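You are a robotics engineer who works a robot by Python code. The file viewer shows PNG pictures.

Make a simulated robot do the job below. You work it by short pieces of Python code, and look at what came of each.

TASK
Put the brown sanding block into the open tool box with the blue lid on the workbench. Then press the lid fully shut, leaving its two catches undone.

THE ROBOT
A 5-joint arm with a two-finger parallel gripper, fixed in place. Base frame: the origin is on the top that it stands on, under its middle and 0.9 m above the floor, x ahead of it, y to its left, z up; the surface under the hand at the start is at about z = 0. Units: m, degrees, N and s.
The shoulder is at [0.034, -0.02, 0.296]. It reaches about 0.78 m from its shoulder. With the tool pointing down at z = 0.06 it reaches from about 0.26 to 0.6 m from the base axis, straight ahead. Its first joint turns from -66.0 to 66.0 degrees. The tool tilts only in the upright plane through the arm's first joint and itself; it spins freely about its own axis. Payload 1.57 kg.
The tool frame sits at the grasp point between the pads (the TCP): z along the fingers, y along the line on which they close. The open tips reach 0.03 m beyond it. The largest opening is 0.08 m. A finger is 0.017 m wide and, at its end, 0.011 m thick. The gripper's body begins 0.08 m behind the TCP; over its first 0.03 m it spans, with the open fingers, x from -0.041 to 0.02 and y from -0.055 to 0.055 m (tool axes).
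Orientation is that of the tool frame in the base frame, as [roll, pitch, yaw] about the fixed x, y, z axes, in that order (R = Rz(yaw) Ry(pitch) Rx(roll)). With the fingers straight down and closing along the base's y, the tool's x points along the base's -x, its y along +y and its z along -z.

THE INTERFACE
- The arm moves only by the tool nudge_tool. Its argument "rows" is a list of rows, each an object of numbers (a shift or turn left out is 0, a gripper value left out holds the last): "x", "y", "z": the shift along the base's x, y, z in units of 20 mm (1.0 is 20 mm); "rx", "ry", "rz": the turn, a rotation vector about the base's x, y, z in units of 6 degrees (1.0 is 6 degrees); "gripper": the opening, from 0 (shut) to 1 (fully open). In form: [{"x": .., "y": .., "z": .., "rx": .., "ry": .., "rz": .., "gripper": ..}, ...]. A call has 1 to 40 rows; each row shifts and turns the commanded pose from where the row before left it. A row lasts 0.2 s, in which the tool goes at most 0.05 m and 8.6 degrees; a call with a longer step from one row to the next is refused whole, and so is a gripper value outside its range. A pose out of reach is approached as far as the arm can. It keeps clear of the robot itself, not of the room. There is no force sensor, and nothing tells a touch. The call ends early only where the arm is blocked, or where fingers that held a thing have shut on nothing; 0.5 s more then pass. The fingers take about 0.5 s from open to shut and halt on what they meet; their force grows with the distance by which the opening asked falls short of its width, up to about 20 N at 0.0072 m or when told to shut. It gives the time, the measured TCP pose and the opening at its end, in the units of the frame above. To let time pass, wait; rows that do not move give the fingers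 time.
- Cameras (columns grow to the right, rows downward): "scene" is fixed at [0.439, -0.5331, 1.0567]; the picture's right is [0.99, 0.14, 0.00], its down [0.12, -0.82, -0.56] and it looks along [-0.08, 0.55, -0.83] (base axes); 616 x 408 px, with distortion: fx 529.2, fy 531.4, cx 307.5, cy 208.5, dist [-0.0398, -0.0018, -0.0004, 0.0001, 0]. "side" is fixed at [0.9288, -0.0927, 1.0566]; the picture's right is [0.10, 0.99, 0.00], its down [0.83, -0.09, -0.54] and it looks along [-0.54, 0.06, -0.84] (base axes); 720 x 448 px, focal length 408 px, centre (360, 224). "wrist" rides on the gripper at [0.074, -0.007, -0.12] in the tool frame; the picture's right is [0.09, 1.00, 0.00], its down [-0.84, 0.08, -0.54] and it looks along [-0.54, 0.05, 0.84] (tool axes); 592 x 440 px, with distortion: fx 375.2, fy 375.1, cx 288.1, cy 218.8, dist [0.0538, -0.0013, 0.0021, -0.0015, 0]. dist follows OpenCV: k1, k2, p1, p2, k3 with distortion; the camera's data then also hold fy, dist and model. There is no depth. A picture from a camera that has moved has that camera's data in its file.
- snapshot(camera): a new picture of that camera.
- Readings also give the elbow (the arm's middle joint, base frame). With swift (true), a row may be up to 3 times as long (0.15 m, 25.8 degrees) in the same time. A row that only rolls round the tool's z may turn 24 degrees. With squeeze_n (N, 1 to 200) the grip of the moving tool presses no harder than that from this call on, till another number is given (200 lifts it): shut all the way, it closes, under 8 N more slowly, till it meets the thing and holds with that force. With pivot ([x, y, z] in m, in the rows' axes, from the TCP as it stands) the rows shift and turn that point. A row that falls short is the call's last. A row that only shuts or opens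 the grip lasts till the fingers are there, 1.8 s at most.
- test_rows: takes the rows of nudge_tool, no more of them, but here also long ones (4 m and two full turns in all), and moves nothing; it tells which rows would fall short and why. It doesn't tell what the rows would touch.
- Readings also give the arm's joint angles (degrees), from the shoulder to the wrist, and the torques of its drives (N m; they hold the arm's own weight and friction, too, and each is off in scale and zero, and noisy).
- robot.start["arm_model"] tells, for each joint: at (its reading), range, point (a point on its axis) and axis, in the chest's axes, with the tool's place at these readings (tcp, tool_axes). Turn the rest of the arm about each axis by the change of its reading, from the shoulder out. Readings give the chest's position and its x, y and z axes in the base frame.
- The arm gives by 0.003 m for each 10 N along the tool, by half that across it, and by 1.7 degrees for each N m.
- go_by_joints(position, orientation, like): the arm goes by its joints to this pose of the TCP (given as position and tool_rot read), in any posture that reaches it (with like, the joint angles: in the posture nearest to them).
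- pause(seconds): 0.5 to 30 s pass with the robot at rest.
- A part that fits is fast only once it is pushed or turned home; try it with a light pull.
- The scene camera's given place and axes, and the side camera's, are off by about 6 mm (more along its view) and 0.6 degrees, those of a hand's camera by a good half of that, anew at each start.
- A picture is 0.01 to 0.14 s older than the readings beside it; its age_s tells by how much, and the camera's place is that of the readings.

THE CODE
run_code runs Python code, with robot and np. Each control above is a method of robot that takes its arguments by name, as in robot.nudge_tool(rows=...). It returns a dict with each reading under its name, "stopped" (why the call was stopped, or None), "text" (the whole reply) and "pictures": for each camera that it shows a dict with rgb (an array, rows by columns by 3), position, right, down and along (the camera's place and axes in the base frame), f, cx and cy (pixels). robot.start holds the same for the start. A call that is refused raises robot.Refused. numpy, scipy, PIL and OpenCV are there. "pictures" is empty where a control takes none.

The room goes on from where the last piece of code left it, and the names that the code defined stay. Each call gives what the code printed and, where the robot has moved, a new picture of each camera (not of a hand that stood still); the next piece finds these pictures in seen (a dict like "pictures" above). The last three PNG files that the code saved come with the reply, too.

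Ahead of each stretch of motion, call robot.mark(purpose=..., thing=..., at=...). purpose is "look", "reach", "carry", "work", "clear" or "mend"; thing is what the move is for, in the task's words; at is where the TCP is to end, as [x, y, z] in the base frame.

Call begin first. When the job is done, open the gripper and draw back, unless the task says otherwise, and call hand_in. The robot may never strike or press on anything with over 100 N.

Request:
begin()

```text
The code runs in /workdir/runs/start0.
time_s: 0.0
position: [0.2408, -0.1421, 0.4855]
tool_rot: [180.0, -0.1, -179.9]
opening: 0.0799
joint angles: [30.7, -11.0, 0.0, 76.6, 0.0, 114.5, -30.7]
joint torques: [0.07, -2.23, 0.03, -2.8, 0.03, 0.02, 0.0]
elbow: [0.0131, -0.0055, 0.5548]
chest position: [0.0005, -0.0006, 0.296]
chest axes: [[1.0, 0.0004, 0.0], [-0.0004, 1.0, 0.0], [0.0, 0.0, 1.0]]
at 0 s; pictures: scene, wrist, side
```

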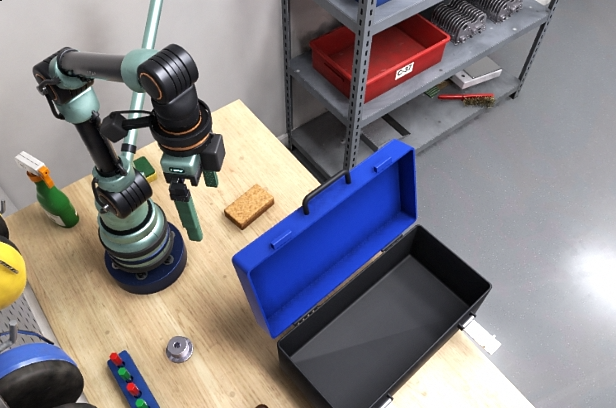

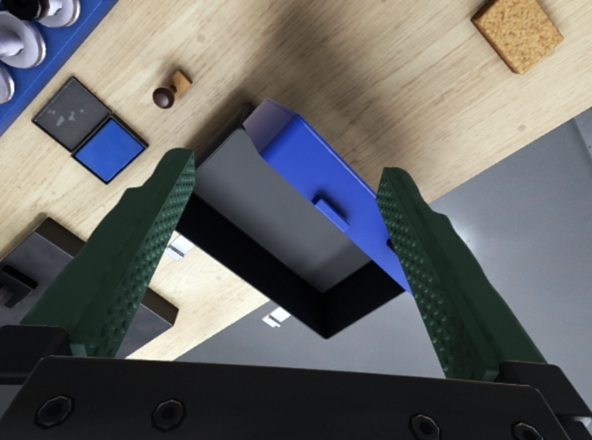

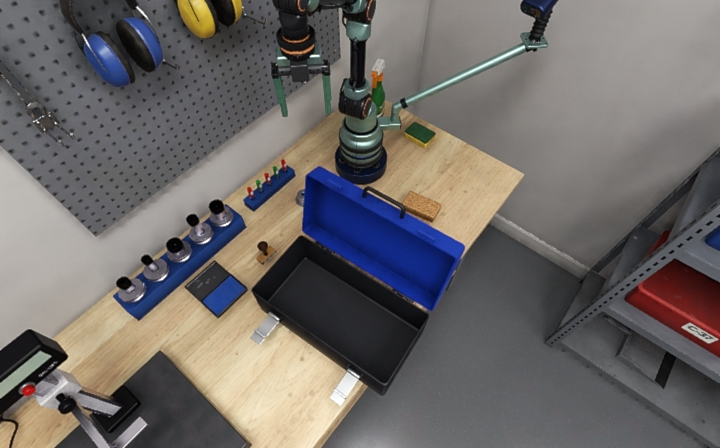

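```python
import cv2, json
from PIL import Image
S=robot.start
for k,v in S.items():
    if k!='pictures': print(k,':',v)
for c,p in S['pictures'].items():
    print(c,{k:v for k,v in p.items() if k!='rgb'})
def up(p,name,box=None,s=3):
    im=Image.fromarray(np.asarray(p['rgb']).astype(np.uint8))
    if box: im=im.crop(box)
    im=im.resize((im.width*s,im.height*s),Image.BICUBIC); im.save(name)
up(S['pictures']['scene'],'a.png',(180,110,520,408),4)
up(S['pictures']['side'],'b.png',(230,140,500,420),4)
up(S['pictures']['wrist'],'c.png',None,2)
```

```text
stopped : None
text : time_s: 0.0
position: [0.2408, -0.1421, 0.4855]
tool_rot: [180.0, -0.1, -179.9]
opening: 0.0799
joint angles: [30.7, -11.0, 0.0, 76.6, 0.0, 114.5, -30.7]
joint torques: [0.07, -2.23, 0.03, -2.8, 0.03, 0.02, 0.0]
elbow: [0.0131, -0.0055, 0.5548]
chest position: [0.0005, -0.0006, 0.296]
chest axes: [[1.0, 0.0004, 0.0], [-0.0004, 1.0, 0.0], [0.0, 0.0, 1.0]]
time_s : 0.0
position : [0.2408, -0.1421, 0.4855]
tool_rot : [180.0, -0.1, -179.9]
opening : 0.0799
joint angles : [30.7, -11.0, 0.0, 76.6, 0.0, 114.5, -30.7]
joint torques : [0.07, -2.23, 0.03, -2.8, 0.03, 0.02, 0.0]
elbow : [0.0131, -0.0055, 0.5548]
chest position : [0.0005, -0.0006, 0.296]
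chest axes : [[1.0, 0.0004, 0.0], [-0.0004, 1.0, 0.0], [0.0, 0.0, 1.0]]
arm_model : {'at': [30.66, -11.04, 0.0, 76.57, 0.0, 114.47, -30.68], 'range': [[-64.0, 64.0], [-84.0, 118.0], [0.0, 0.0], [2.0, 147.0], [0.0, 0.0], [-107.0, 124.0], [-172.0, 172.0]], 'point': [[0.0, 0.0, -0.106], [0.0344, -0.0204, 0.0], [0.0217, -0.0129, 0.0759], [0.0121, -0.0072, 0.2574], [0.0794, -0.0471, 0.3192], [0.2404, -0.1425, 0.4044], [0.2404, -0.1425, 0.3444]], 'axis': [[0.0, 0.0, -1.0], [0.5099, 0.8602, 0.0], [0.0, 0.0, 0.0], [0.5099, 0.8602, 0.0], [0.0, 0.0, 0.0], [0.5099, 0.8602, 0.0], [-0.0001, 0.0, -1.0]], 'slides': [False, False, False, False, False, False, False], 'tcp': [0.2404, -0.1425, 0.1894], 'tool_axes': [[-1.0, -0.0003, 0.0001], [-0.0003, 1.0, 0.0], [-0.0001, 0.0, -1.0]]}
scene {'position': array([ 0.439 , -0.5331,  1.0567]), 'right': array([0.9898, 0.1428, 0.    ]), 'down': array([ 0.1183, -0.8197, -0.5604]), 'along': array([-0.08  ,  0.5547, -0.8282]), 'f': 529.2, 'cx': 307.5, 'cy': 208.5, 'fy': 531.4, 'dist': array([-0.0398, -0.0018, -0.0004,  0.0001,  0.    ]), 'model': 'radial', 'age_s': 0.04}
wrist {'position': array([ 0.1663, -0.1494,  0.6067]), 'right': array([-9.160e-02,  9.958e-01, -7.000e-04]), 'down': array([0.8371, 0.0774, 0.5416]), 'along': array([ 0.5394,  0.0492, -0.8406]), 'f': 375.2, 'cx': 288.1, 'cy': 218.8, 'fy': 375.1, 'dist': array([ 0.0538, -0.0013,  0.0021, -0.0015,  0.    ]), 'model': 'radial', 'age_s': 0.05}
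side {'position': array([ 0.9288, -0.0927,  1.0566]), 'right': array([0.1014, 0.9948, 0.    ]), 'down': array([ 0.8345, -0.085 , -0.5444]), 'along': array([-0.5416,  0.0552, -0.8388]), 'f': 408.1, 'cx': 360.0, 'cy': 224.0, 'age_s': 0.046}
at 0 s; pictures: a.png, b.png, c.png
```

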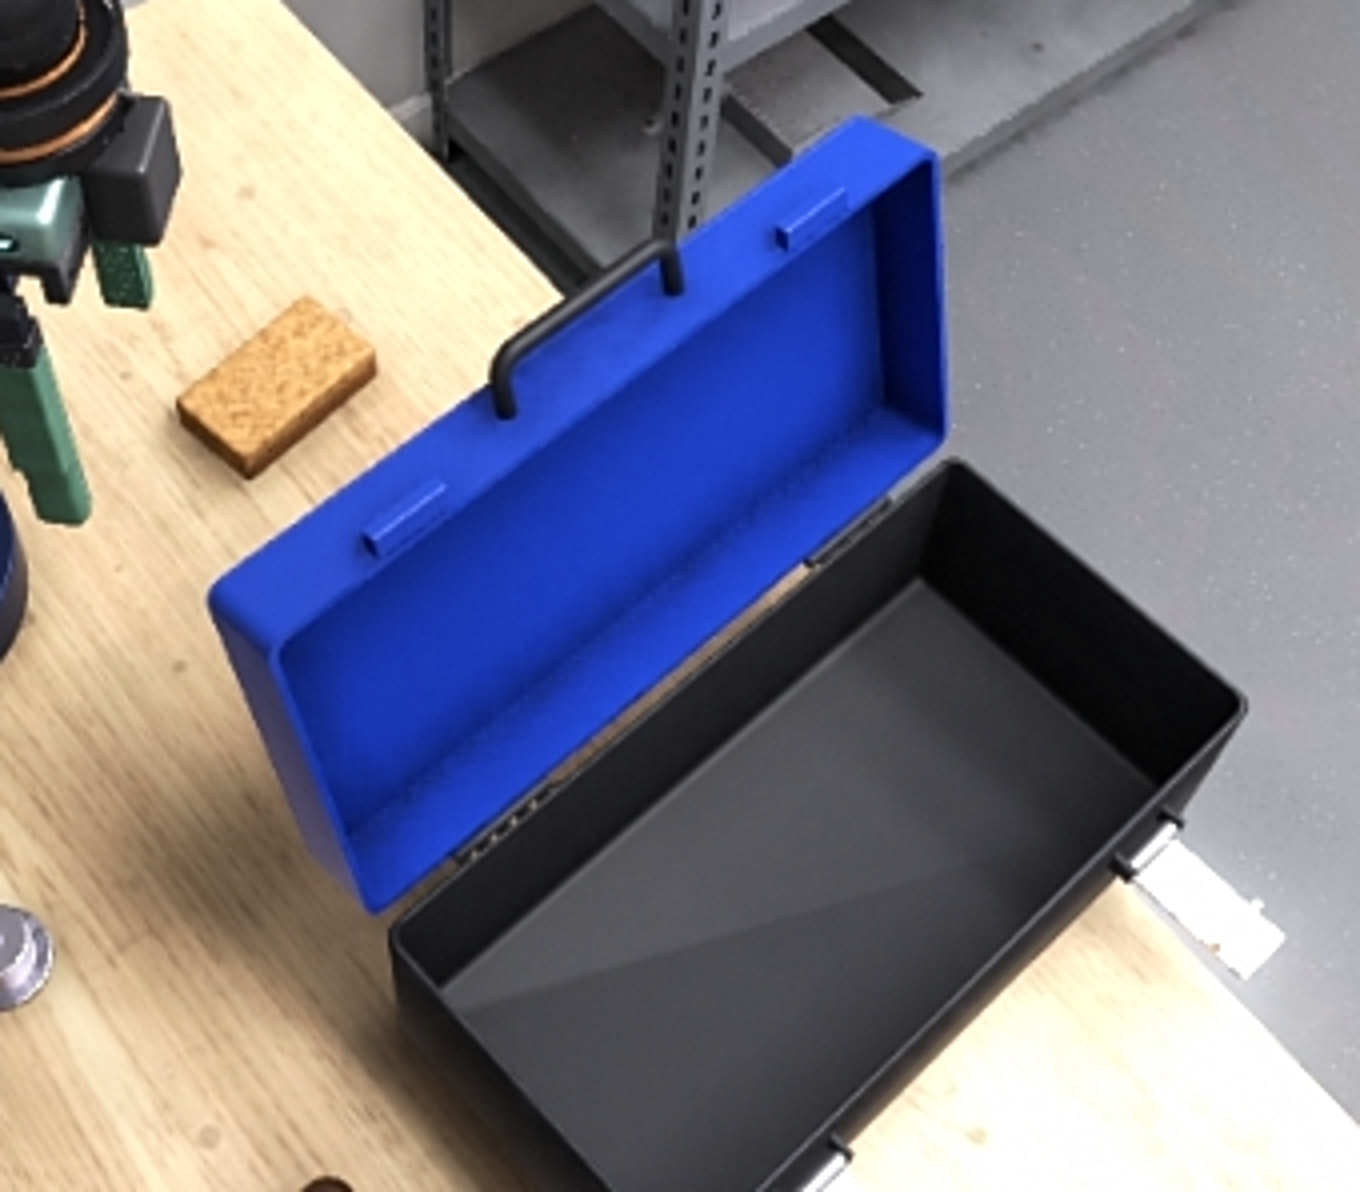

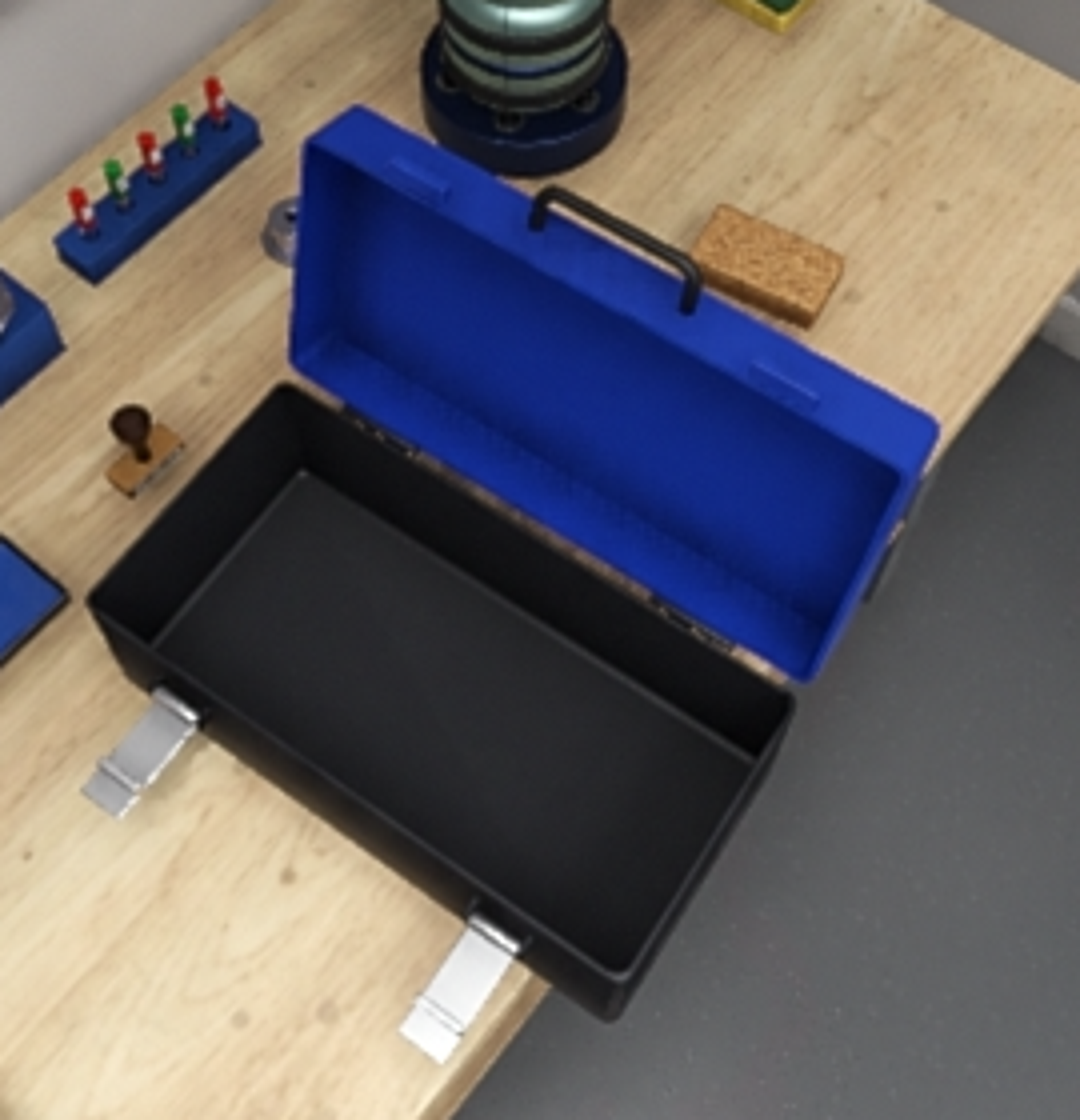

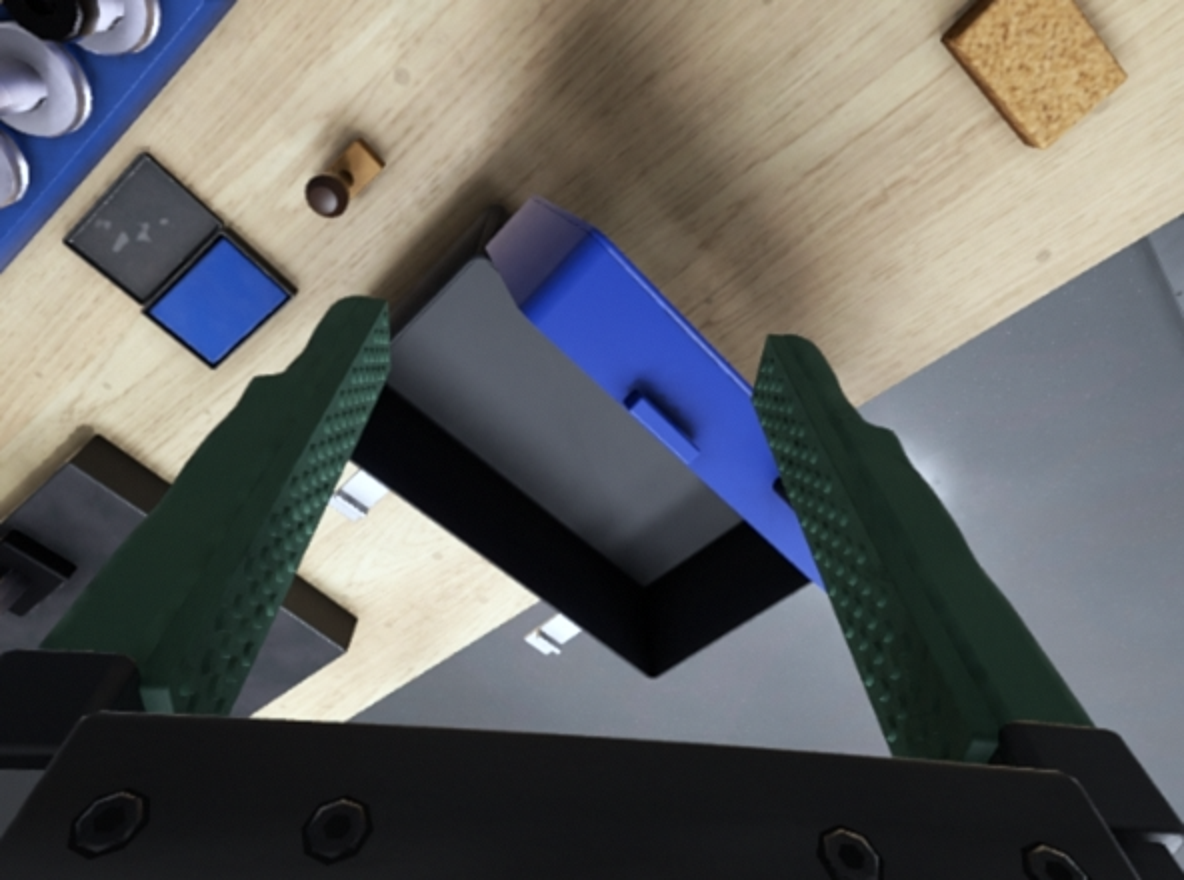

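```python
P0=S['pictures']
def Kd(p):
    K=np.array([[p['f'],0,p['cx']],[0,p.get('fy',p['f']),p['cy']],[0,0,1.]])
    return K,np.array(p.get('dist',np.zeros(5)),float)
def Rm(p): return np.array([p['right'],p['down'],p['along']],float)
def ray(p,uv):
    K,d=Kd(p)
    n=cv2.undistortPoints(np.array([[uv]],float),K,d)[0,0]
    v=Rm(p).T@np.array([n[0],n[1],1]); return np.array(p['position'],float),v/np.linalg.norm(v)
def proj(p,X):
    K,d=Kd(p); X=np.atleast_2d(X)
    c=(X-p['position'])@Rm(p).T
    return cv2.projectPoints(c,np.zeros(3),np.zeros(3),K,d)[0][:,0]
def onz(p,uv,z):
    o,v=ray(p,uv); return o+v*(z-o[2])/v[2]
def tri(obs):
    A=np.zeros((3,3));b=np.zeros(3);rs=[]
    for p,uv in obs:
        o,v=ray(p,uv);M=np.eye(3)-np.outer(v,v);A+=M;b+=M@o;rs.append((o,M))
    X=np.linalg.solve(A,b);return X,[np.linalg.norm(M@(X-o)) for o,M in rs]
sc=lambda x,y:(P0['scene'],(180+(x+.5)/4-.5,110+(y+.5)/4-.5))
sd=lambda x,y:(P0['side'],(230+(x+.5)/4-.5,140+(y+.5)/4-.5))
wr=lambda x,y:(P0['wrist'],((x+.5)/2-.5,(y+.5)/2-.5))
np.set_printoptions(precision=4,suppress=True)
pts={
'blk top A(-y,-x)':[sc(178,400),sd(722,205)],
'blk top B':[sc(305,295),sd(843,258)],
'blk top C':[sc(376,348),sd(813,312),wr(1127,75)],
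'blk top D':[sc(247,458),wr(1040,148)],
'rim hinge -y':[sc(392,925),sd(283,382)],
'rim hinge +y':[sc(953,457),sd(795,697)],
'rim front +y':[sc(1247,703),sd(625,982),wr(653,677)],
'lid rim top -y':[sc(275,650),sd(308,143),wr(525,312)],
'lid rim top +y':[sc(935,155),sd(910,470)],
'lid back top -y':[sc(210,595),sd(357,105),wr(593,230)],
'lid back top +y':[sc(860,117),sd(940,422)],
'lid rim low -y':[sc(372,913),sd(291,362)],
'lid rim low +y':[sc(947,440),sd(808,684)],
'handle foot -y':[sc(505,412),sd(537,227)],
'handle foot +y':[sc(675,290),sd(688,308)],
'handle top -y':[sc(503,360),sd(548,192)],
'handle top +y':[sc(665,245),sd(695,270)],
'floor hinge +y':[sc(921,578),sd(755,762)],
'floor hinge -y':[sc(440,990),sd(303,473)],
'catch +y tip':[sc(1285,935),sd(443,1063)],
'catch +y tip2':[sc(1245,978),sd(400,1032)],
}
for k,o in pts.items():
    X,e=tri(o);print(k,X,np.array(e))
up(P0['scene'],'a.png',(215,175,285,235),14)
up(P0['side'],'b.png',(390,180,450,230),16)
up(P0['wrist'],'c.png',(460,0,580,90),8)
```

```text
blk top A(-y,-x) [ 0.1338  0.151  -0.0068] [0.0039 0.0039]
blk top B [ 0.1951  0.2393 -0.0074] [0.003 0.003]
blk top C [ 0.2291  0.2268 -0.0183] [0.021  0.0158 0.0338]
blk top D [0.2284 0.0479 0.1863] [0.045 0.045]
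rim hinge -y [ 0.3338 -0.1963  0.1041] [0.0006 0.0006]
rim hinge +y [0.5869 0.1104 0.0905] [0.002 0.002]
rim front +y [ 0.7416 -0.0221  0.1131] [0.0103 0.006  0.0068]
lid rim top -y [ 0.2936 -0.1594  0.3054] [0.0048 0.0039 0.0034]
lid rim top +y [0.542  0.1511 0.2891] [0.0049 0.0049]
lid back top -y [ 0.259  -0.132   0.2942] [0.0052 0.0065 0.004 ]
lid back top +y [0.5071 0.1793 0.2771] [0.0036 0.0036]
lid rim low -y [ 0.3226 -0.1915  0.108 ] [0.0028 0.0028]
lid rim low +y [0.582  0.1182 0.0959] [0.0029 0.0029]
handle foot -y [ 0.362  -0.0274  0.2921] [0.0026 0.0026]
handle foot +y [0.4279 0.0505 0.2914] [0.0037 0.0037]
handle top -y [ 0.3603 -0.0211  0.3221] [0.0026 0.0026]
handle top +y [0.4215 0.0532 0.3194] [0.0035 0.0035]
floor hinge +y [ 0.5884  0.0993 -0.0235] [0.0017 0.0017]
floor hinge -y [ 0.3536 -0.1934  0.0101] [0.0001 0.0001]
catch +y tip [ 0.7653 -0.1211  0.0498] [0.0001 0.0001]
catch +y tip2 [ 0.7457 -0.1446  0.0466] [0. 0.]
at 0 s; pictures: a.png, b.png, c.png
```

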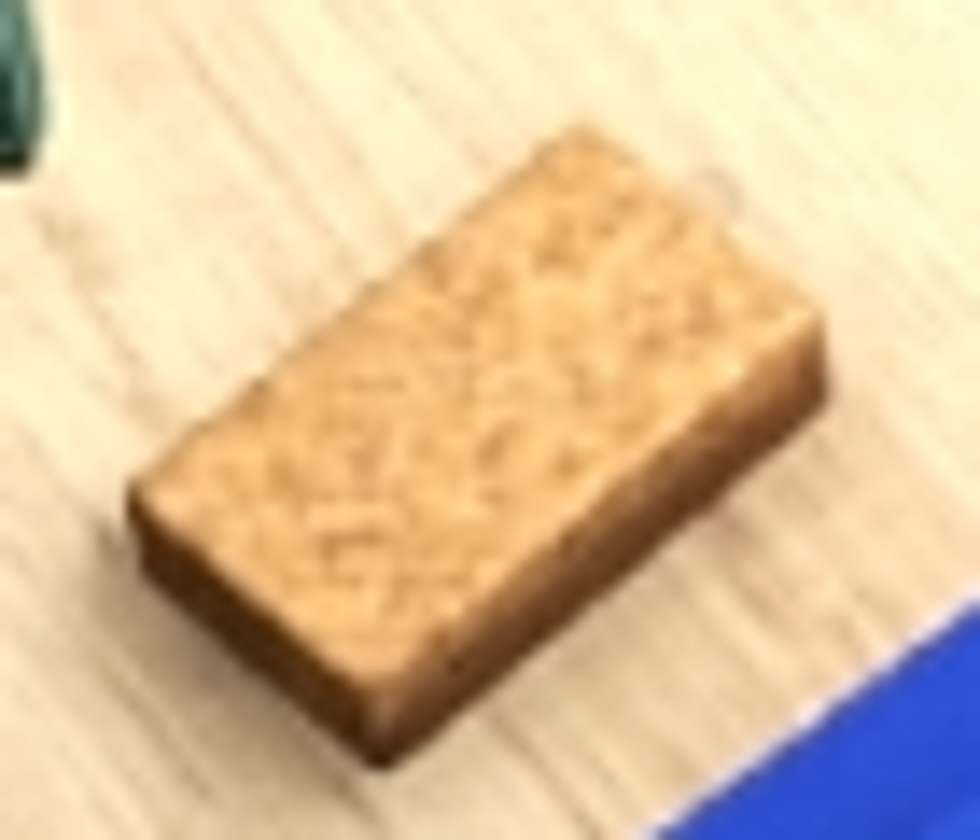

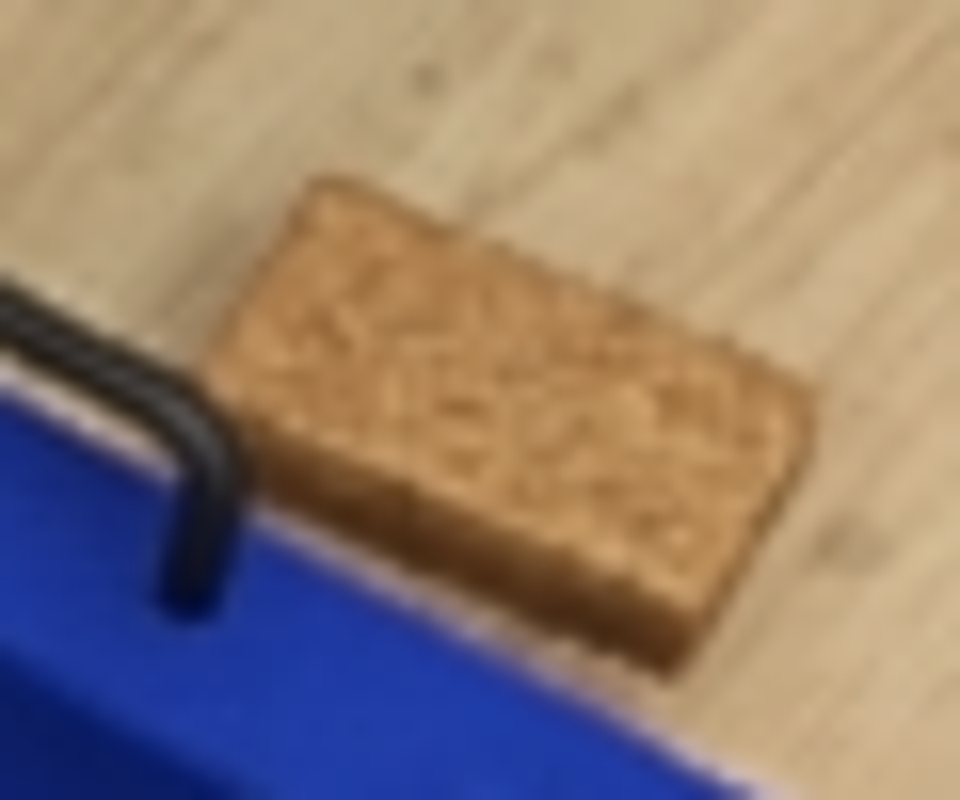

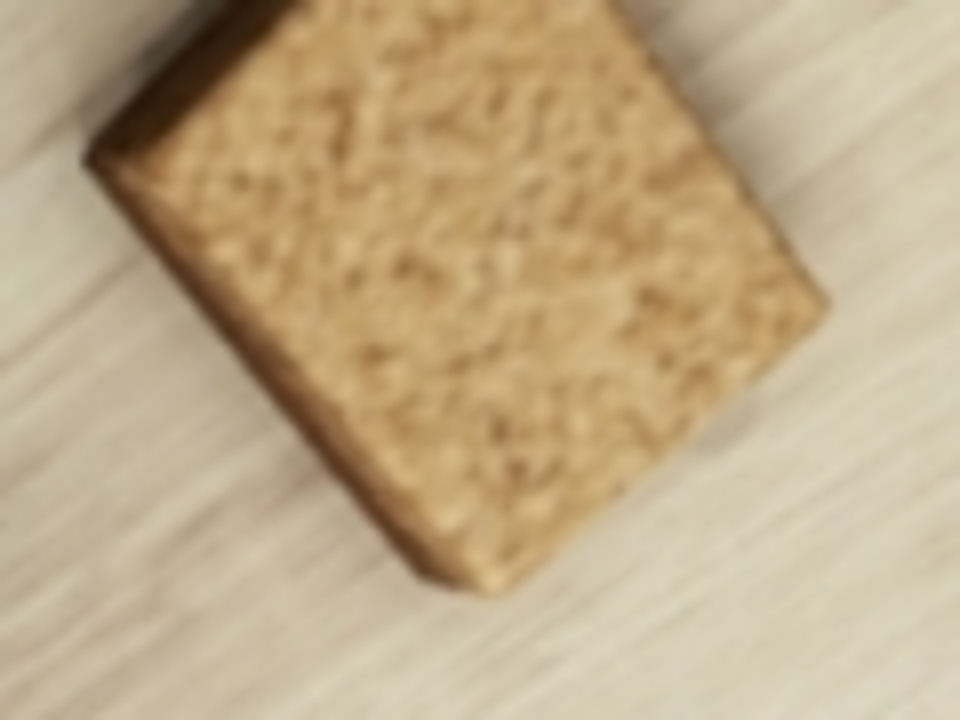

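```python
up(P0['scene'],'a.png',(90,90,300,300),5)
up(P0['side'],'b.png',(170,190,330,350),7)
up(P0['side'],'c.png',(260,60,540,220),5)
for uv in [(1043,256),(402,75),(765,2)]:
    X=onz(*wr(*uv),0);print(X,proj(P0['scene'],X),proj(P0['side'],X))
```

```text
[0.3436 0.2495 0.    ] [[314.4639 184.0498]] [[453.8561 243.2951]]
[ 0.2547 -0.2687  0.    ] [[234.0934 388.704 ]] [[280.004 233.089]]
[ 0.1863 -0.017   0.    ] [[228.5984 271.0148]] [[359.9977 207.9413]]
at 0 s; pictures: a.png, b.png, c.png
```

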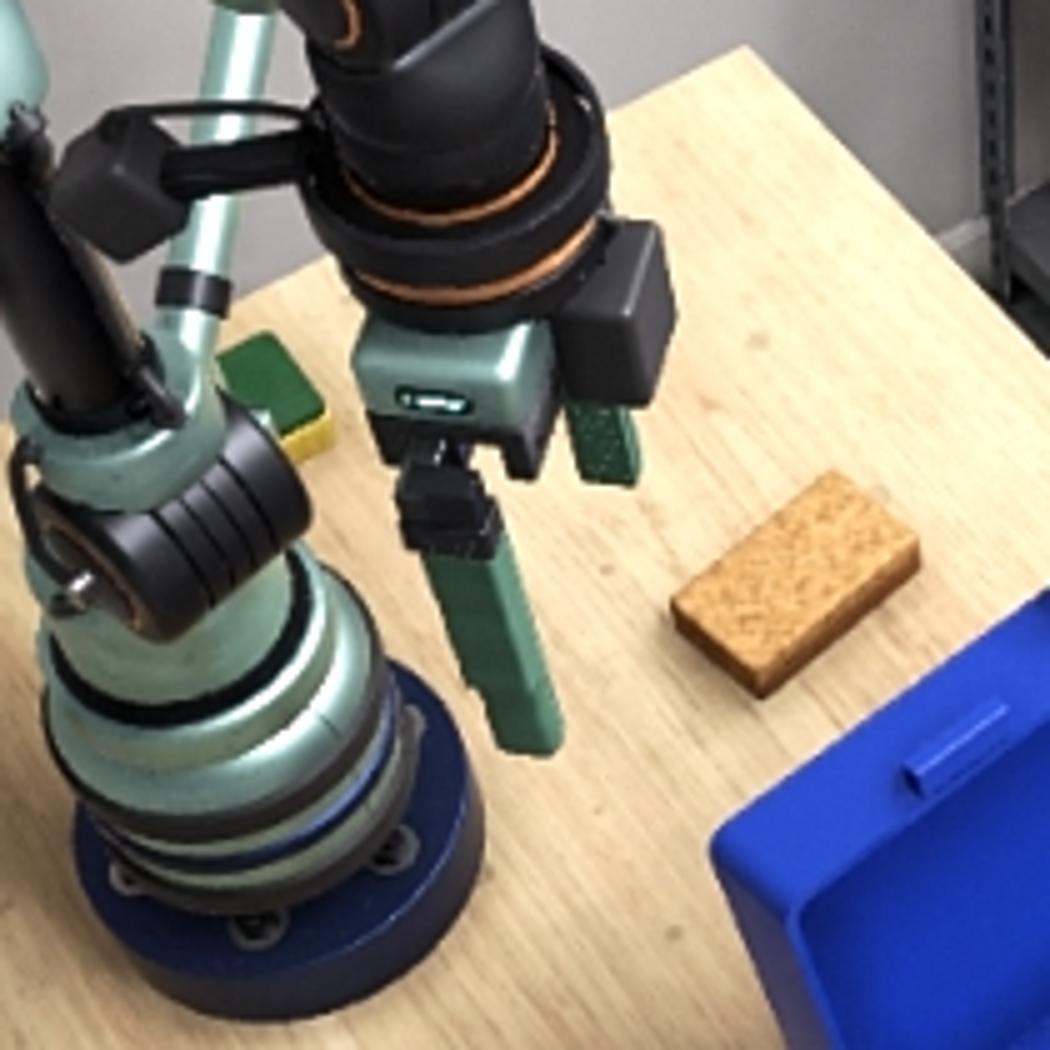

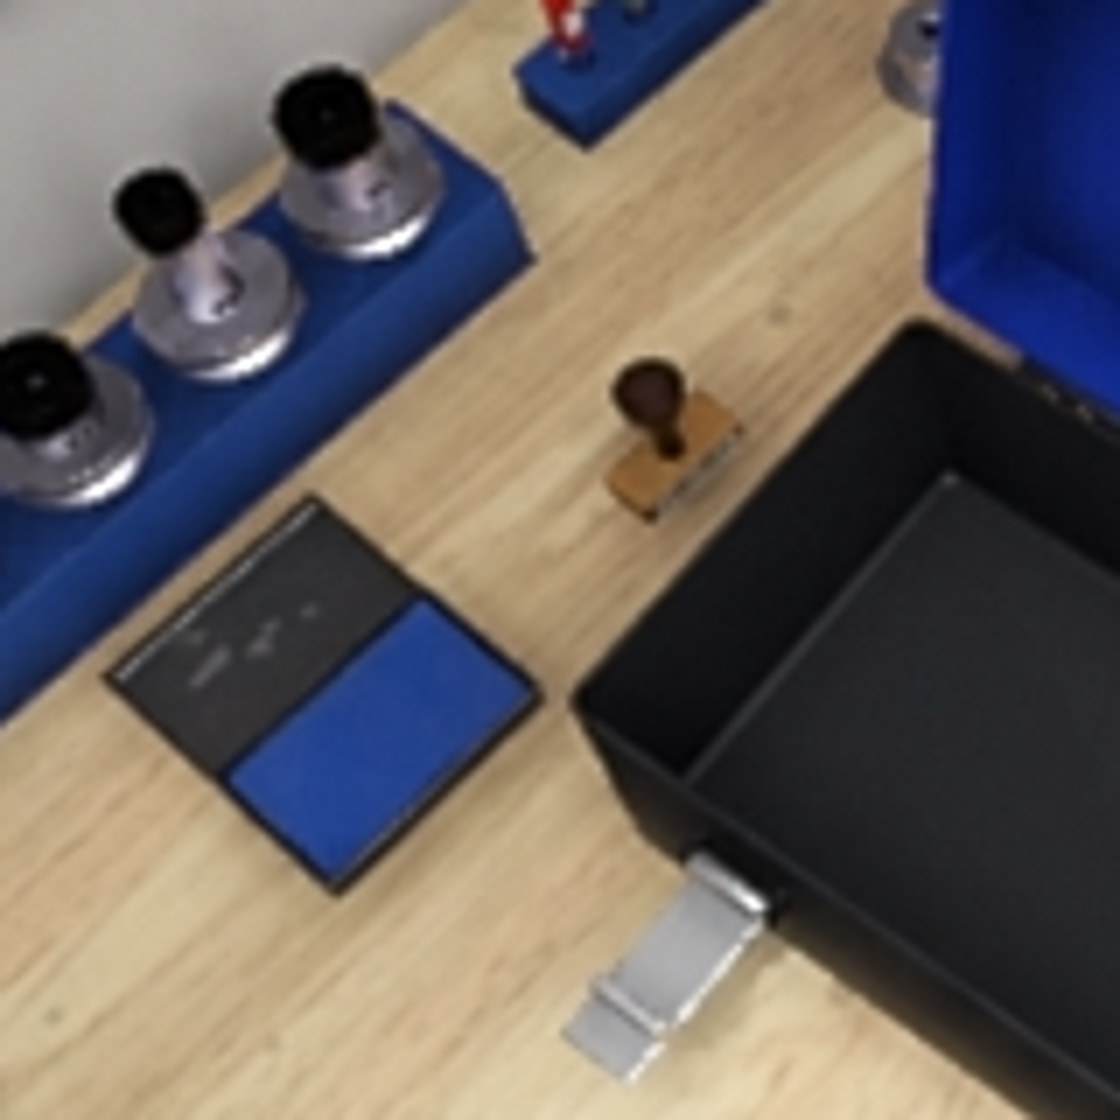

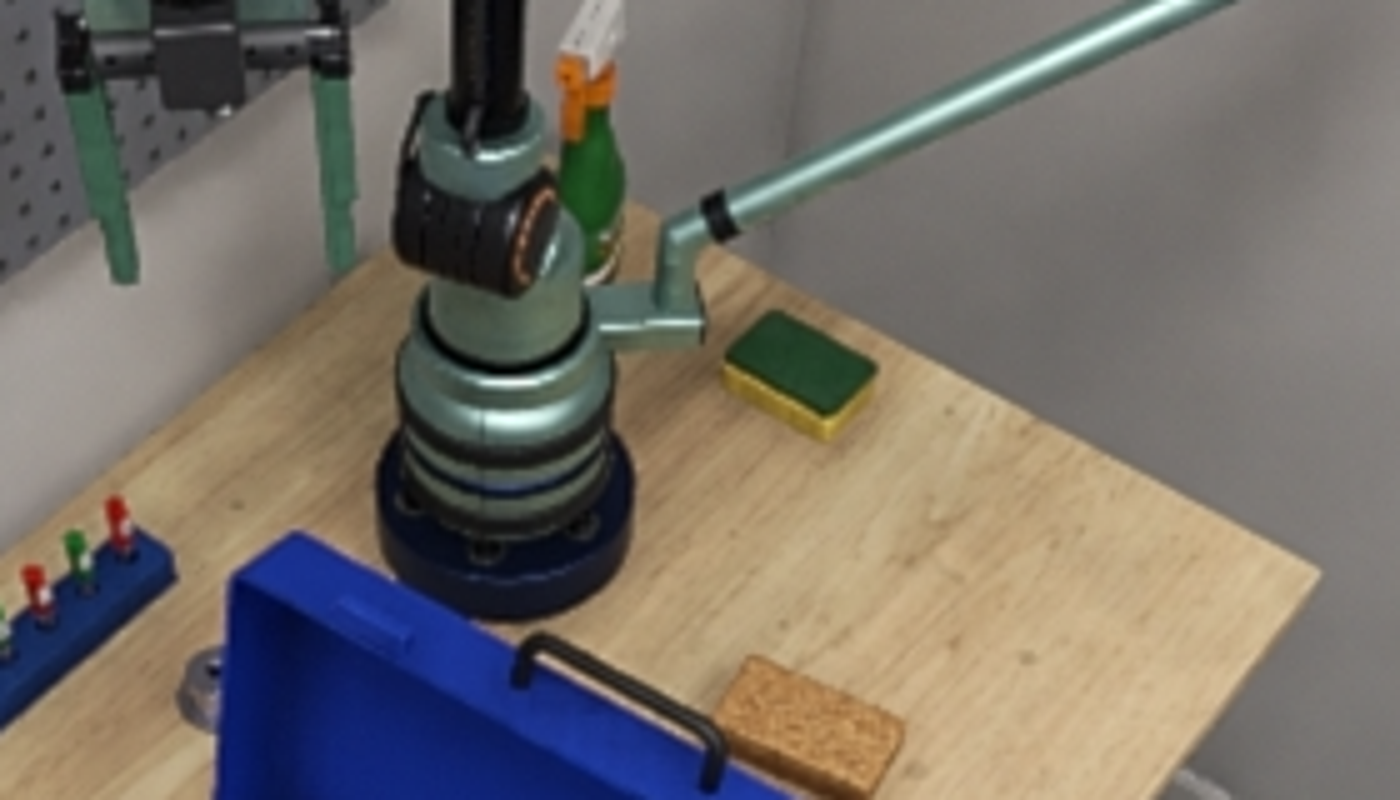

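```python
from scipy.optimize import least_squares
from scipy.spatial.transform import Rotation as Rot
def cr(cam,x0,y0,s): return lambda x,y:(cam,(x0+(x+.5)/s-.5,y0+(y+.5)/s-.5))
s1=cr('scene',180,110,4); d1=cr('side',230,140,4); w1=cr('wrist',0,0,2)
s2=cr('scene',215,175,14); d2=cr('side',390,180,16); w2=cr('wrist',460,0,8)
s3=cr('scene',90,90,5); d3=cr('side',170,190,7); d4=cr('side',260,60,5)
free={ # obs, z
'corner':([s3(745,44),d4(1322,572)],0),
'k1':([s3(758,341),d4(1026,657)],0),
'k0':([s2(712,192),d2(838,545),w2(722,430)],0),
'k2':([s1(208,1137),d3(780,315),w1(402,75)],0),
'k3':([s3(674,933),w1(765,0)],0),
'i1':([d3(312,492),w1(146,151)],None),'i2':([d3(104,680),w1(63,241)],None),
'i3':([d3(545,692),w1(297,291)],None),'i4':([d3(336,897),w1(214,368)],None),
'knob':([d3(648,393),w1(327,195)],None),
'hf1':([s1(505,412),d1(537,227)],None),'hf2':([s1(675,290),d1(688,308)],None),
'ht1':([s1(503,360),d1(548,192)],None),'ht2':([s1(665,245),d1(695,270)],None),
'c1':([s1(1285,935),d1(443,1063)],None),'c2':([s1(1245,978),d1(400,1032)],None),
}
blkobs=[((-1,1,1),[s2(130,490),d2(322,172)]),((1,1,1),[s2(582,120),d2(820,392),w2(833,305)]),
((1,-1,1),[s2(822,315),d2(700,618),w2(492,600)]),((-1,-1,1),[s2(372,692),d2(195,380),w2(148,172)]),
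((1,-1,0),[s2(830,398),d2(672,682),w2(425,580)]),((-1,-1,0),[s2(380,772),w2(84,158)]),((-1,1,0),[s2(143,572)])]
def blkpt(b,s):
    a=b[2];u=np.array([np.cos(a),np.sin(a),0]);v=np.array([-np.sin(a),np.cos(a),0])
    return np.array([b[0],b[1],0])+u*s[0]*b[3]/2+v*s[1]*b[4]/2+np.array([0,0,b[5]*s[2]])
# box: x,y (centre), angle of long axis, L,W,H, lid depth, lid angle, hinge offset back, hinge offset up
def boxfr(B):
    a=B[2];return np.array([B[0],B[1],0]),np.array([np.cos(a),np.sin(a),0]),np.array([np.sin(a),-np.cos(a),0])
Z=np.array([0,0,1.])
def boxpt(B,kind,s,ang=None):
    c,u,n=boxfr(B)
    if kind=='b': return c+u*s[0]*B[3]/2+n*s[1]*B[4]/2+Z*(B[5] if s[2] else 0.004)
    t=B[7] if ang is None else ang
    h=c-n*(B[4]/2+B[8])+Z*(B[5]+B[9])
    e1=n*np.cos(t)+Z*np.sin(t);e2=-n*np.sin(t)+Z*np.cos(t)
    return h+u*s[0]*B[3]/2+e1*(B[8]+(s[1]+1)/2*B[4])+e2*(s[2]*B[6]-B[9])
boxobs=[('b',(-1,-1,1),[s1(390,925),d1(283,380)]),('b',(1,-1,1),[s1(953,455),d1(797,697)]),
('b',(1,1,1),[s1(1250,703),d1(625,985),w1(653,679)]),('b',(-1,1,1),[d1(86,600)]),
('l',(-1,1,0),[s1(272,650),d1(305,143),w1(523,312)]),('l',(1,1,0),[s1(938,155),d1(912,470)]),
('l',(-1,1,1),[s1(207,595),d1(357,103),w1(593,228)]),('l',(1,1,1),[s1(860,115),d1(942,422)]),
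('l',(-1,-1,0),[s1(372,916),d1(289,362)]),('l',(1,-1,0),[s1(949,440),d1(810,686)]),('l',(-1,-1,1),[w1(535,195)])]
tcp0=np.array(S['position'])
known=[(tcp0+[0,-.0455,-.03],d4(125,280)),(tcp0+[0,.0455,-.03],d4(343,270)),(tcp0+[0,-.051,-.03],s3(527,752)),(tcp0+[0,.04,-.03],s3(606,484))]
bolts=[(0,d4(486,548)),(-60,d4(408,500)),(60,d4(580,525)),(-60,s3(390,848)),(-120,s3(257,925))]
cams=['scene','side','wrist']
def adj(p,d):
    q=dict(p);R=Rot.from_rotvec(d[3:]).as_matrix()
    q['position']=p['position']+d[:3]
    for k in('right','down','along'):q[k]=R@p[k]
    return q
fk=list(free)
x0=np.r_[np.zeros(18),[.19,.17,.95,.1,.06,.03],[.54,-.11,.88,.4,.2,.1,.05,1.8,.005,0],[.075,.04,0],np.concatenate([tri([(P0[c],uv) for c,uv in free[k][0]])[0] for k in fk])]
def res(x):
    C={c:adj(P0[c],x[6*i:6*i+6]) for i,c in enumerate(cams)}
    r=[]
    for i,(a,b) in enumerate([(.005,.4),(.005,.4),(.003,.25)]):
        r+=list(x[6*i:6*i+3]/a)+list(x[6*i+3:6*i+6]/np.radians(b))
    b=x[18:24];B=x[24:34];bo=x[34:37];F=x[37:].reshape(-1,3)
    def o(X,ob,s=.7):
        r.extend((proj(C[ob[0]],X)[0]-ob[1])/s)
    for k,X in zip(fk,F):
        for ob in free[k][0]:o(X,ob)
        if free[k][1] is not None:r.append(X[2]/.001)
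    for s,obs in blkobs:
        for ob in obs:o(blkpt(b,s),ob)
    for kd,s,obs in boxobs:
        for ob in obs:o(boxpt(B,kd,s),ob,1.2)
    for X,ob in known:o(X,ob,1.5)
    for a,ob in bolts:o(np.array([bo[0]*np.cos(np.radians(a)+bo[2]),bo[0]*np.sin(np.radians(a)+bo[2]),bo[1]]),ob,1.2)
    return np.array(r)
sol=least_squares(res,x0,loss='soft_l1',x_scale=.01);x=sol.x
print(sol.cost,np.round(sol.fun,1))
for i in range(3):print(cams[i],x[6*i:6*i+3],np.degrees(x[6*i+3:6*i+6]))
blk=x[18:24];B=x[24:34];print('blk',blk,np.degrees(blk[2]));print('box',B,np.degrees(B[[2,7]]));print(x[34:37])
for k,X in zip(fk,x[37:].reshape(-1,3)):print(k,X)
CD={c:x[6*i:6*i+6].copy() for i,c in enumerate(cams)}
```

```text
60.31156346525687 [ 0.2 -1.1  1.7  1.6 -0.1 -0.4 -0.3 -0.9 -0.   0.3  0.6 -0.  -0.2  0.6
 -0.4 -0.8  1.   1.6  0.7 -0.4 -0.5 -0.7 -0.2  0.1 -0.3 -0.3 -0.  -0.1
  0.2  0.1  1.5  0.1 -0.4 -0.4  0.3 -0.2 -0.5 -0.2 -0.1 -0.2  0.2 -0.2
  0.4  0.6  0.3 -0.2  0.1  1.1  0.3 -0.4  0.  -0.4 -0.2  0.2 -0.   0.2
  0.  -0.1 -0.  -1.3 -0.2  0.6  0.   0.   0.  -0.  -0.   0.   0.1  0.1
 -0.1 -0.2 -0.4 -0.3  0.5  0.1  0.1  0.1 -0.1 -0.1 -0.3 -0.2  0.3  0.1
  0.1  0.2 -0.2  0.1  0.2  0.2 -0.2 -0.3 -0.2  0.3  0.3 -0.4  0.3  0.1
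 -0.5  0.   0.6  0.  -0.1 -0.3 -0.5  0.2  0.4 -0.2  0.1 -0.3  1.  -0.6
 -0.2 -0.1 -0.1  0.5  0.2 -0.1 -1.   0.5  0.1  0.2 -0.1  0.2 -0.3 -0.9
  1.7  0.1  0.2  0.4  0.   0.5  0.3 -0.2 -0.4  0.1 -0.8 -0.1  0.2 -0.1
  0.3 -0.5  0.4  0.1 -0.9 -0.4 -0.2 -0.7 -0.9 -0.7  0.6 -0.1 -0.2 -0.9
  0.5  2.3  0.7  0.5  0.  -0.1  0.3  0.5  0.1  0.1  1.2 -0.5 -0.1 -0.6
 -0.2  0.  -0.2  0.1 -0.8 -0.5 -1.4  0.6  0.4  0.9  0.4 10.5  0.2 10.8
  9.3 -0.4 -4.7 -4.   5.7 -0.4 -0.6]
scene [ 0.001  -0.0053  0.0087] [ 0.6451 -0.0535 -0.1412]
side [-0.0016 -0.0046 -0.0002] [ 0.1299  0.2523 -0.0039]
wrist [-0.0006  0.0017 -0.0012] [-0.1958  0.2544  0.3973]
blk [0.1988 0.1712 0.9613 0.1069 0.061  0.0248] 55.07743522066577
box [ 0.5373 -0.1079  0.8697  0.3962  0.195   0.1195  0.0455  1.8324  0.0062
  0.0004] [ 49.8315 104.9913]
[0.0506 0.0257 0.54  ]
corner [ 0.091   0.5446 -0.0002]
k1 [ 0.1443  0.3284 -0.0001]
k0 [0.2261 0.2386 0.0003]
k2 [ 0.2523 -0.2685 -0.0002]
k3 [ 0.1807 -0.0178  0.0001]
i1 [ 0.3246 -0.458   0.0059]
i2 [ 0.4016 -0.5353  0.0067]
i3 [ 0.4245 -0.3593  0.0058]
i4 [ 0.503  -0.436   0.0095]
knob [ 0.325  -0.3103  0.0638]
hf1 [ 0.3671 -0.0298  0.3113]
hf2 [0.4329 0.0462 0.3124]
ht1 [ 0.3654 -0.0237  0.3407]
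ht2 [0.4265 0.0489 0.3397]
c1 [ 0.7637 -0.1224  0.0781]
c2 [ 0.7444 -0.1452  0.0742]
at 0 s; pictures: none, as the robot has not moved
```

```python
bolts=[(0,d4(486,548)),(-60,d4(408,500)),(60,d4(580,525)),(0,s3(390,848)),(-60,s3(257,925))]
x0=x.copy();x0[34:37]=[.07,.04,-.4]
sol=least_squares(res,x0,loss='soft_l1',x_scale=.01);x=sol.x
print(sol.cost,np.round(sol.fun[-18:],1))
for i in range(3):print(cams[i],x[6*i:6*i+3],np.degrees(x[6*i+3:6*i+6]))
blk=x[18:24];B=x[24:34];print('blk',blk,np.degrees(blk[2]));print('box',B,np.degrees(B[[2,7]]));print(x[34:37])
FP=dict(zip(fk,x[37:].reshape(-1,3)))
CD={c:x[6*i:6*i+6].copy() for i,c in enumerate(cams)}
c,u,n=boxfr(B)
for k in ['hf1','hf2','ht1','ht2','c1','c2','corner']:print(k,FP[k],(FP[k]-c)@u,(FP[k]-c)@n)
for kd,s,_ in boxobs:print(kd,s,boxpt(B,kd,s))
print('base in box frame',-c@u,-c@n)
Cs=adj(P0['side'],CD['side'])
for uv in [d1(540,985)[1],d1(425,1110)[1],d1(960,420)[1]]:
    X=onz(Cs,uv,0);print('table edge',X,(X-c)@u,(X-c)@n)
import inspect
print([m for m in dir(robot) if not m.startswith('_')])
```

```text
19.991360416123918 [ 0.2 -1.1 -0.5 -1.8  0.1  0.3  0.4  0.2 -0.2  0.2  0.4 -0.1 -0.  -0.1
  0.3  0.  -0.1 -0.1]
scene [-0.0005 -0.0046  0.0085] [ 0.5914 -0.2236 -0.2273]
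side [-0.0017 -0.004   0.0004] [ 0.0334  0.1474 -0.0265]
wrist [ 0.0004  0.0019 -0.0016] [-0.2598  0.1276  0.3028]
blk [0.2017 0.1702 0.9603 0.1067 0.0608 0.0249] 55.022496686006434
box [ 0.5392 -0.1089  0.8689  0.3959  0.1947  0.1204  0.0454  1.8351  0.0062
  0.0002] [ 49.7857 105.1429]
[ 0.0652  0.0495 -0.2934]
hf1 [ 0.3686 -0.0303  0.3112] -0.05008399584218273 -0.18102438564706916
hf2 [0.4344 0.0457 0.3124] 0.05041204756748503 -0.17978309072858747
ht1 [ 0.3668 -0.0241  0.3405] -0.046511573490213905 -0.18637047294695258
ht2 [0.428  0.0484 0.3396] 0.048320463557103586 -0.18643363667045434
c1 [ 0.7654 -0.1234  0.0792] 0.13502791204845654 0.18209908246662548
c2 [ 0.7461 -0.1462  0.0752] 0.10513865091696596 0.18212555353692894
corner [ 0.0949  0.5425 -0.0002] 0.2105992990011794 -0.7598972768803824
b (-1, -1, 1) [ 0.337  -0.1972  0.1204]
b (1, -1, 1) [0.5926 0.1051 0.1204]
b (1, 1, 1) [ 0.7413 -0.0206  0.1204]
b (-1, 1, 1) [ 0.4857 -0.3229  0.1204]
l (-1, 1, 0) [ 0.2924 -0.1595  0.3145]
l (1, 1, 0) [0.548  0.1429 0.3145]
l (-1, 1, 1) [ 0.2589 -0.1311  0.3026]
l (1, 1, 1) [0.5145 0.1712 0.3026]
l (-1, -1, 0) [ 0.3312 -0.1923  0.1266]
l (1, -1, 0) [0.5868 0.11   0.1266]
l (-1, -1, 1) [ 0.2977 -0.164   0.1147]
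base in box frame -0.26495417964254436 -0.48204638377935016
table edge [ 0.7144 -0.0632  0.    ] 0.14804900882700256 0.1042404479455295
table edge [ 0.7771 -0.1383  0.    ] 0.1311626072480003 0.20065994208333301
table edge [0.3475 0.293  0.    ] 0.18310489646981104 -0.40586602941837446
['Refused', 'start']
at 0 s; pictures: none, as the robot has not moved
```

```python
AM=S['arm_model'];CH=np.array([0,0,.296])
def fk_pts(q):
    # returns shoulder, elbow, forearm start, wrist, flange, tcp, R
    pts=[np.array(p,float) for p in AM['point']]+[np.array(AM['tcp'],float)]
    ax=[np.array(a,float) for a in AM['axis']];R=np.array(AM['tool_axes']).T
    for i in range(7):
        if np.linalg.norm(ax[i])<.5:continue
        Q=Rot.from_rotvec(ax[i]*np.radians(q[i]-AM['at'][i])).as_matrix()
        for j in range(i+1,8):pts[j]=pts[i]+Q@(pts[j]-pts[i])
        for j in range(i+1,7):ax[j]=Q@ax[j]
        R=Q@R
    return [p+CH for p in pts],R
def ik(p,R,q0=None):
    idx=[0,1,3,5,6]
    def full(v):
        q=np.zeros(7);q[idx]=v;return q
    def f(v):
        P,Q=fk_pts(full(v));return np.r_[(P[7]-p)*10,Rot.from_matrix(Q@R.T).as_rotvec()]
    az=np.degrees(np.arctan2(p[1],p[0]))
    s=least_squares(f,[-az,30,80,70,0] if q0 is None else np.array(q0)[idx]);return full(s.x),s.cost
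def Rdown(a):  # tool -x along azimuth a
    a=np.radians(a);return np.array([[-np.cos(a),-np.sin(a),0],[-np.sin(a),np.cos(a),0],[0,0,-1]]).T
def segd(a,b,X):
    t=np.clip((X-a)@(b-a)/((b-a)@(b-a)),0,1);return np.linalg.norm(X-(a+t[:,None]*(b-a)),axis=1).min()
lidtop=np.array([boxpt(B,'l',(s,1,k)) for s in np.linspace(-1,1,81) for k in (0,.5,1)])
hand=np.array([FP['ht1']+(FP['ht2']-FP['ht1'])*t for t in np.linspace(-.05,1.05,20)])
for uu in(-.13,-.11,-.09,-.06,0):
  for nn in(-.03,-.015,0):
    p=c+u*uu+n*nn+Z*.042;q,e=ik(p,Rdown(49.8));P,_=fk_pts(q)
    print(uu,nn,p,q.round(0),'fore-lid %.3f fore-handle %.3f elbowlink %.3f'%(segd(P[4],P[5],lidtop),segd(P[4],P[5],hand),segd(P[3],P[4],lidtop)))
print(ik(np.array([blk[0],blk[1],.035]),Rdown(55)))
Cc=adj(P0['scene'],CD['scene'])
print(tri([(Cs,d4(718,216)[1]),(Cc,s3(193,290)[1])]))
up(P0['scene'],'a.png',(10,20,250,260),5)
up(P0['side'],'b.png',(250,0,410,130),7)
```

```text
-0.13 -0.03 [ 0.4323 -0.1888  0.042 ] [ 24.  46.   0.  89.   0.  44. -73.] fore-lid 0.052 fore-handle 0.125 elbowlink 0.090
-0.13 -0.015 [ 0.4438 -0.1985  0.042 ] [ 24.  49.   0.  84.   0.  47. -74.] fore-lid 0.058 fore-handle 0.129 elbowlink 0.084
-0.13 0 [ 0.4552 -0.2082  0.042 ] [ 25.  52.   0.  79.   0.  49. -74.] fore-lid 0.062 fore-handle 0.133 elbowlink 0.078
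-0.11 -0.03 [ 0.4452 -0.1735  0.042 ] [ 21.  47.   0.  87.   0.  45. -71.] fore-lid 0.051 fore-handle 0.111 elbowlink 0.088
-0.11 -0.015 [ 0.4567 -0.1832  0.042 ] [ 22.  50.   0.  82.   0.  48. -72.] fore-lid 0.056 fore-handle 0.115 elbowlink 0.081
-0.11 0 [ 0.4682 -0.1929  0.042 ] [ 22.  53.   0.  77.   0.  50. -72.] fore-lid 0.060 fore-handle 0.119 elbowlink 0.075
-0.09 -0.03 [ 0.4582 -0.1583  0.042 ] [ 19.  49.   0.  85.   0.  46. -69.] fore-lid 0.050 fore-handle 0.097 elbowlink 0.085
-0.09 -0.015 [ 0.4696 -0.1679  0.042 ] [ 20.  51.   0.  80.   0.  49. -69.] fore-lid 0.054 fore-handle 0.102 elbowlink 0.078
-0.09 0 [ 0.4811 -0.1776  0.042 ] [ 20.  54.   0.  75.   0.  51. -70.] fore-lid 0.058 fore-handle 0.107 elbowlink 0.072
-0.06 -0.03 [ 0.4775 -0.1354  0.042 ] [ 16.  51.   0.  81.   0.  48. -66.] fore-lid 0.047 fore-handle 0.078 elbowlink 0.080
-0.06 -0.015 [ 0.489 -0.145  0.042] [ 17.  53.   0.  76.   0.  51. -66.] fore-lid 0.051 fore-handle 0.084 elbowlink 0.073
-0.06 0 [ 0.5004 -0.1547  0.042 ] [ 17.  56.   0.  71.   0.  53. -67.] fore-lid 0.054 fore-handle 0.088 elbowlink 0.066
0 -0.03 [ 0.5163 -0.0895  0.042 ] [ 10.  56.   0.  71.   0.  53. -60.] fore-lid 0.039 fore-handle 0.046 elbowlink 0.068
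0 -0.015 [ 0.5277 -0.0992  0.042 ] [ 11.  59.   0.  65.   0.  56. -60.] fore-lid 0.041 fore-handle 0.049 elbowlink 0.059
0 0 [ 0.5392 -0.1089  0.042 ] [ 11.  62.   0.  59.   0.  59. -61.] fore-lid 0.042 fore-handle 0.052 elbowlink 0.050
(array([-40.1513,  19.5814,   0.    , 142.6456,   0.    ,  17.7681,
       -14.8515]), np.float64(1.3008183715808183e-09))
(array([-0.0284,  0.1319,  0.2312]), [np.float64(0.0005930745870659478), np.float64(0.0005930745870659637)])
at 0 s; pictures: a.png, b.png
```

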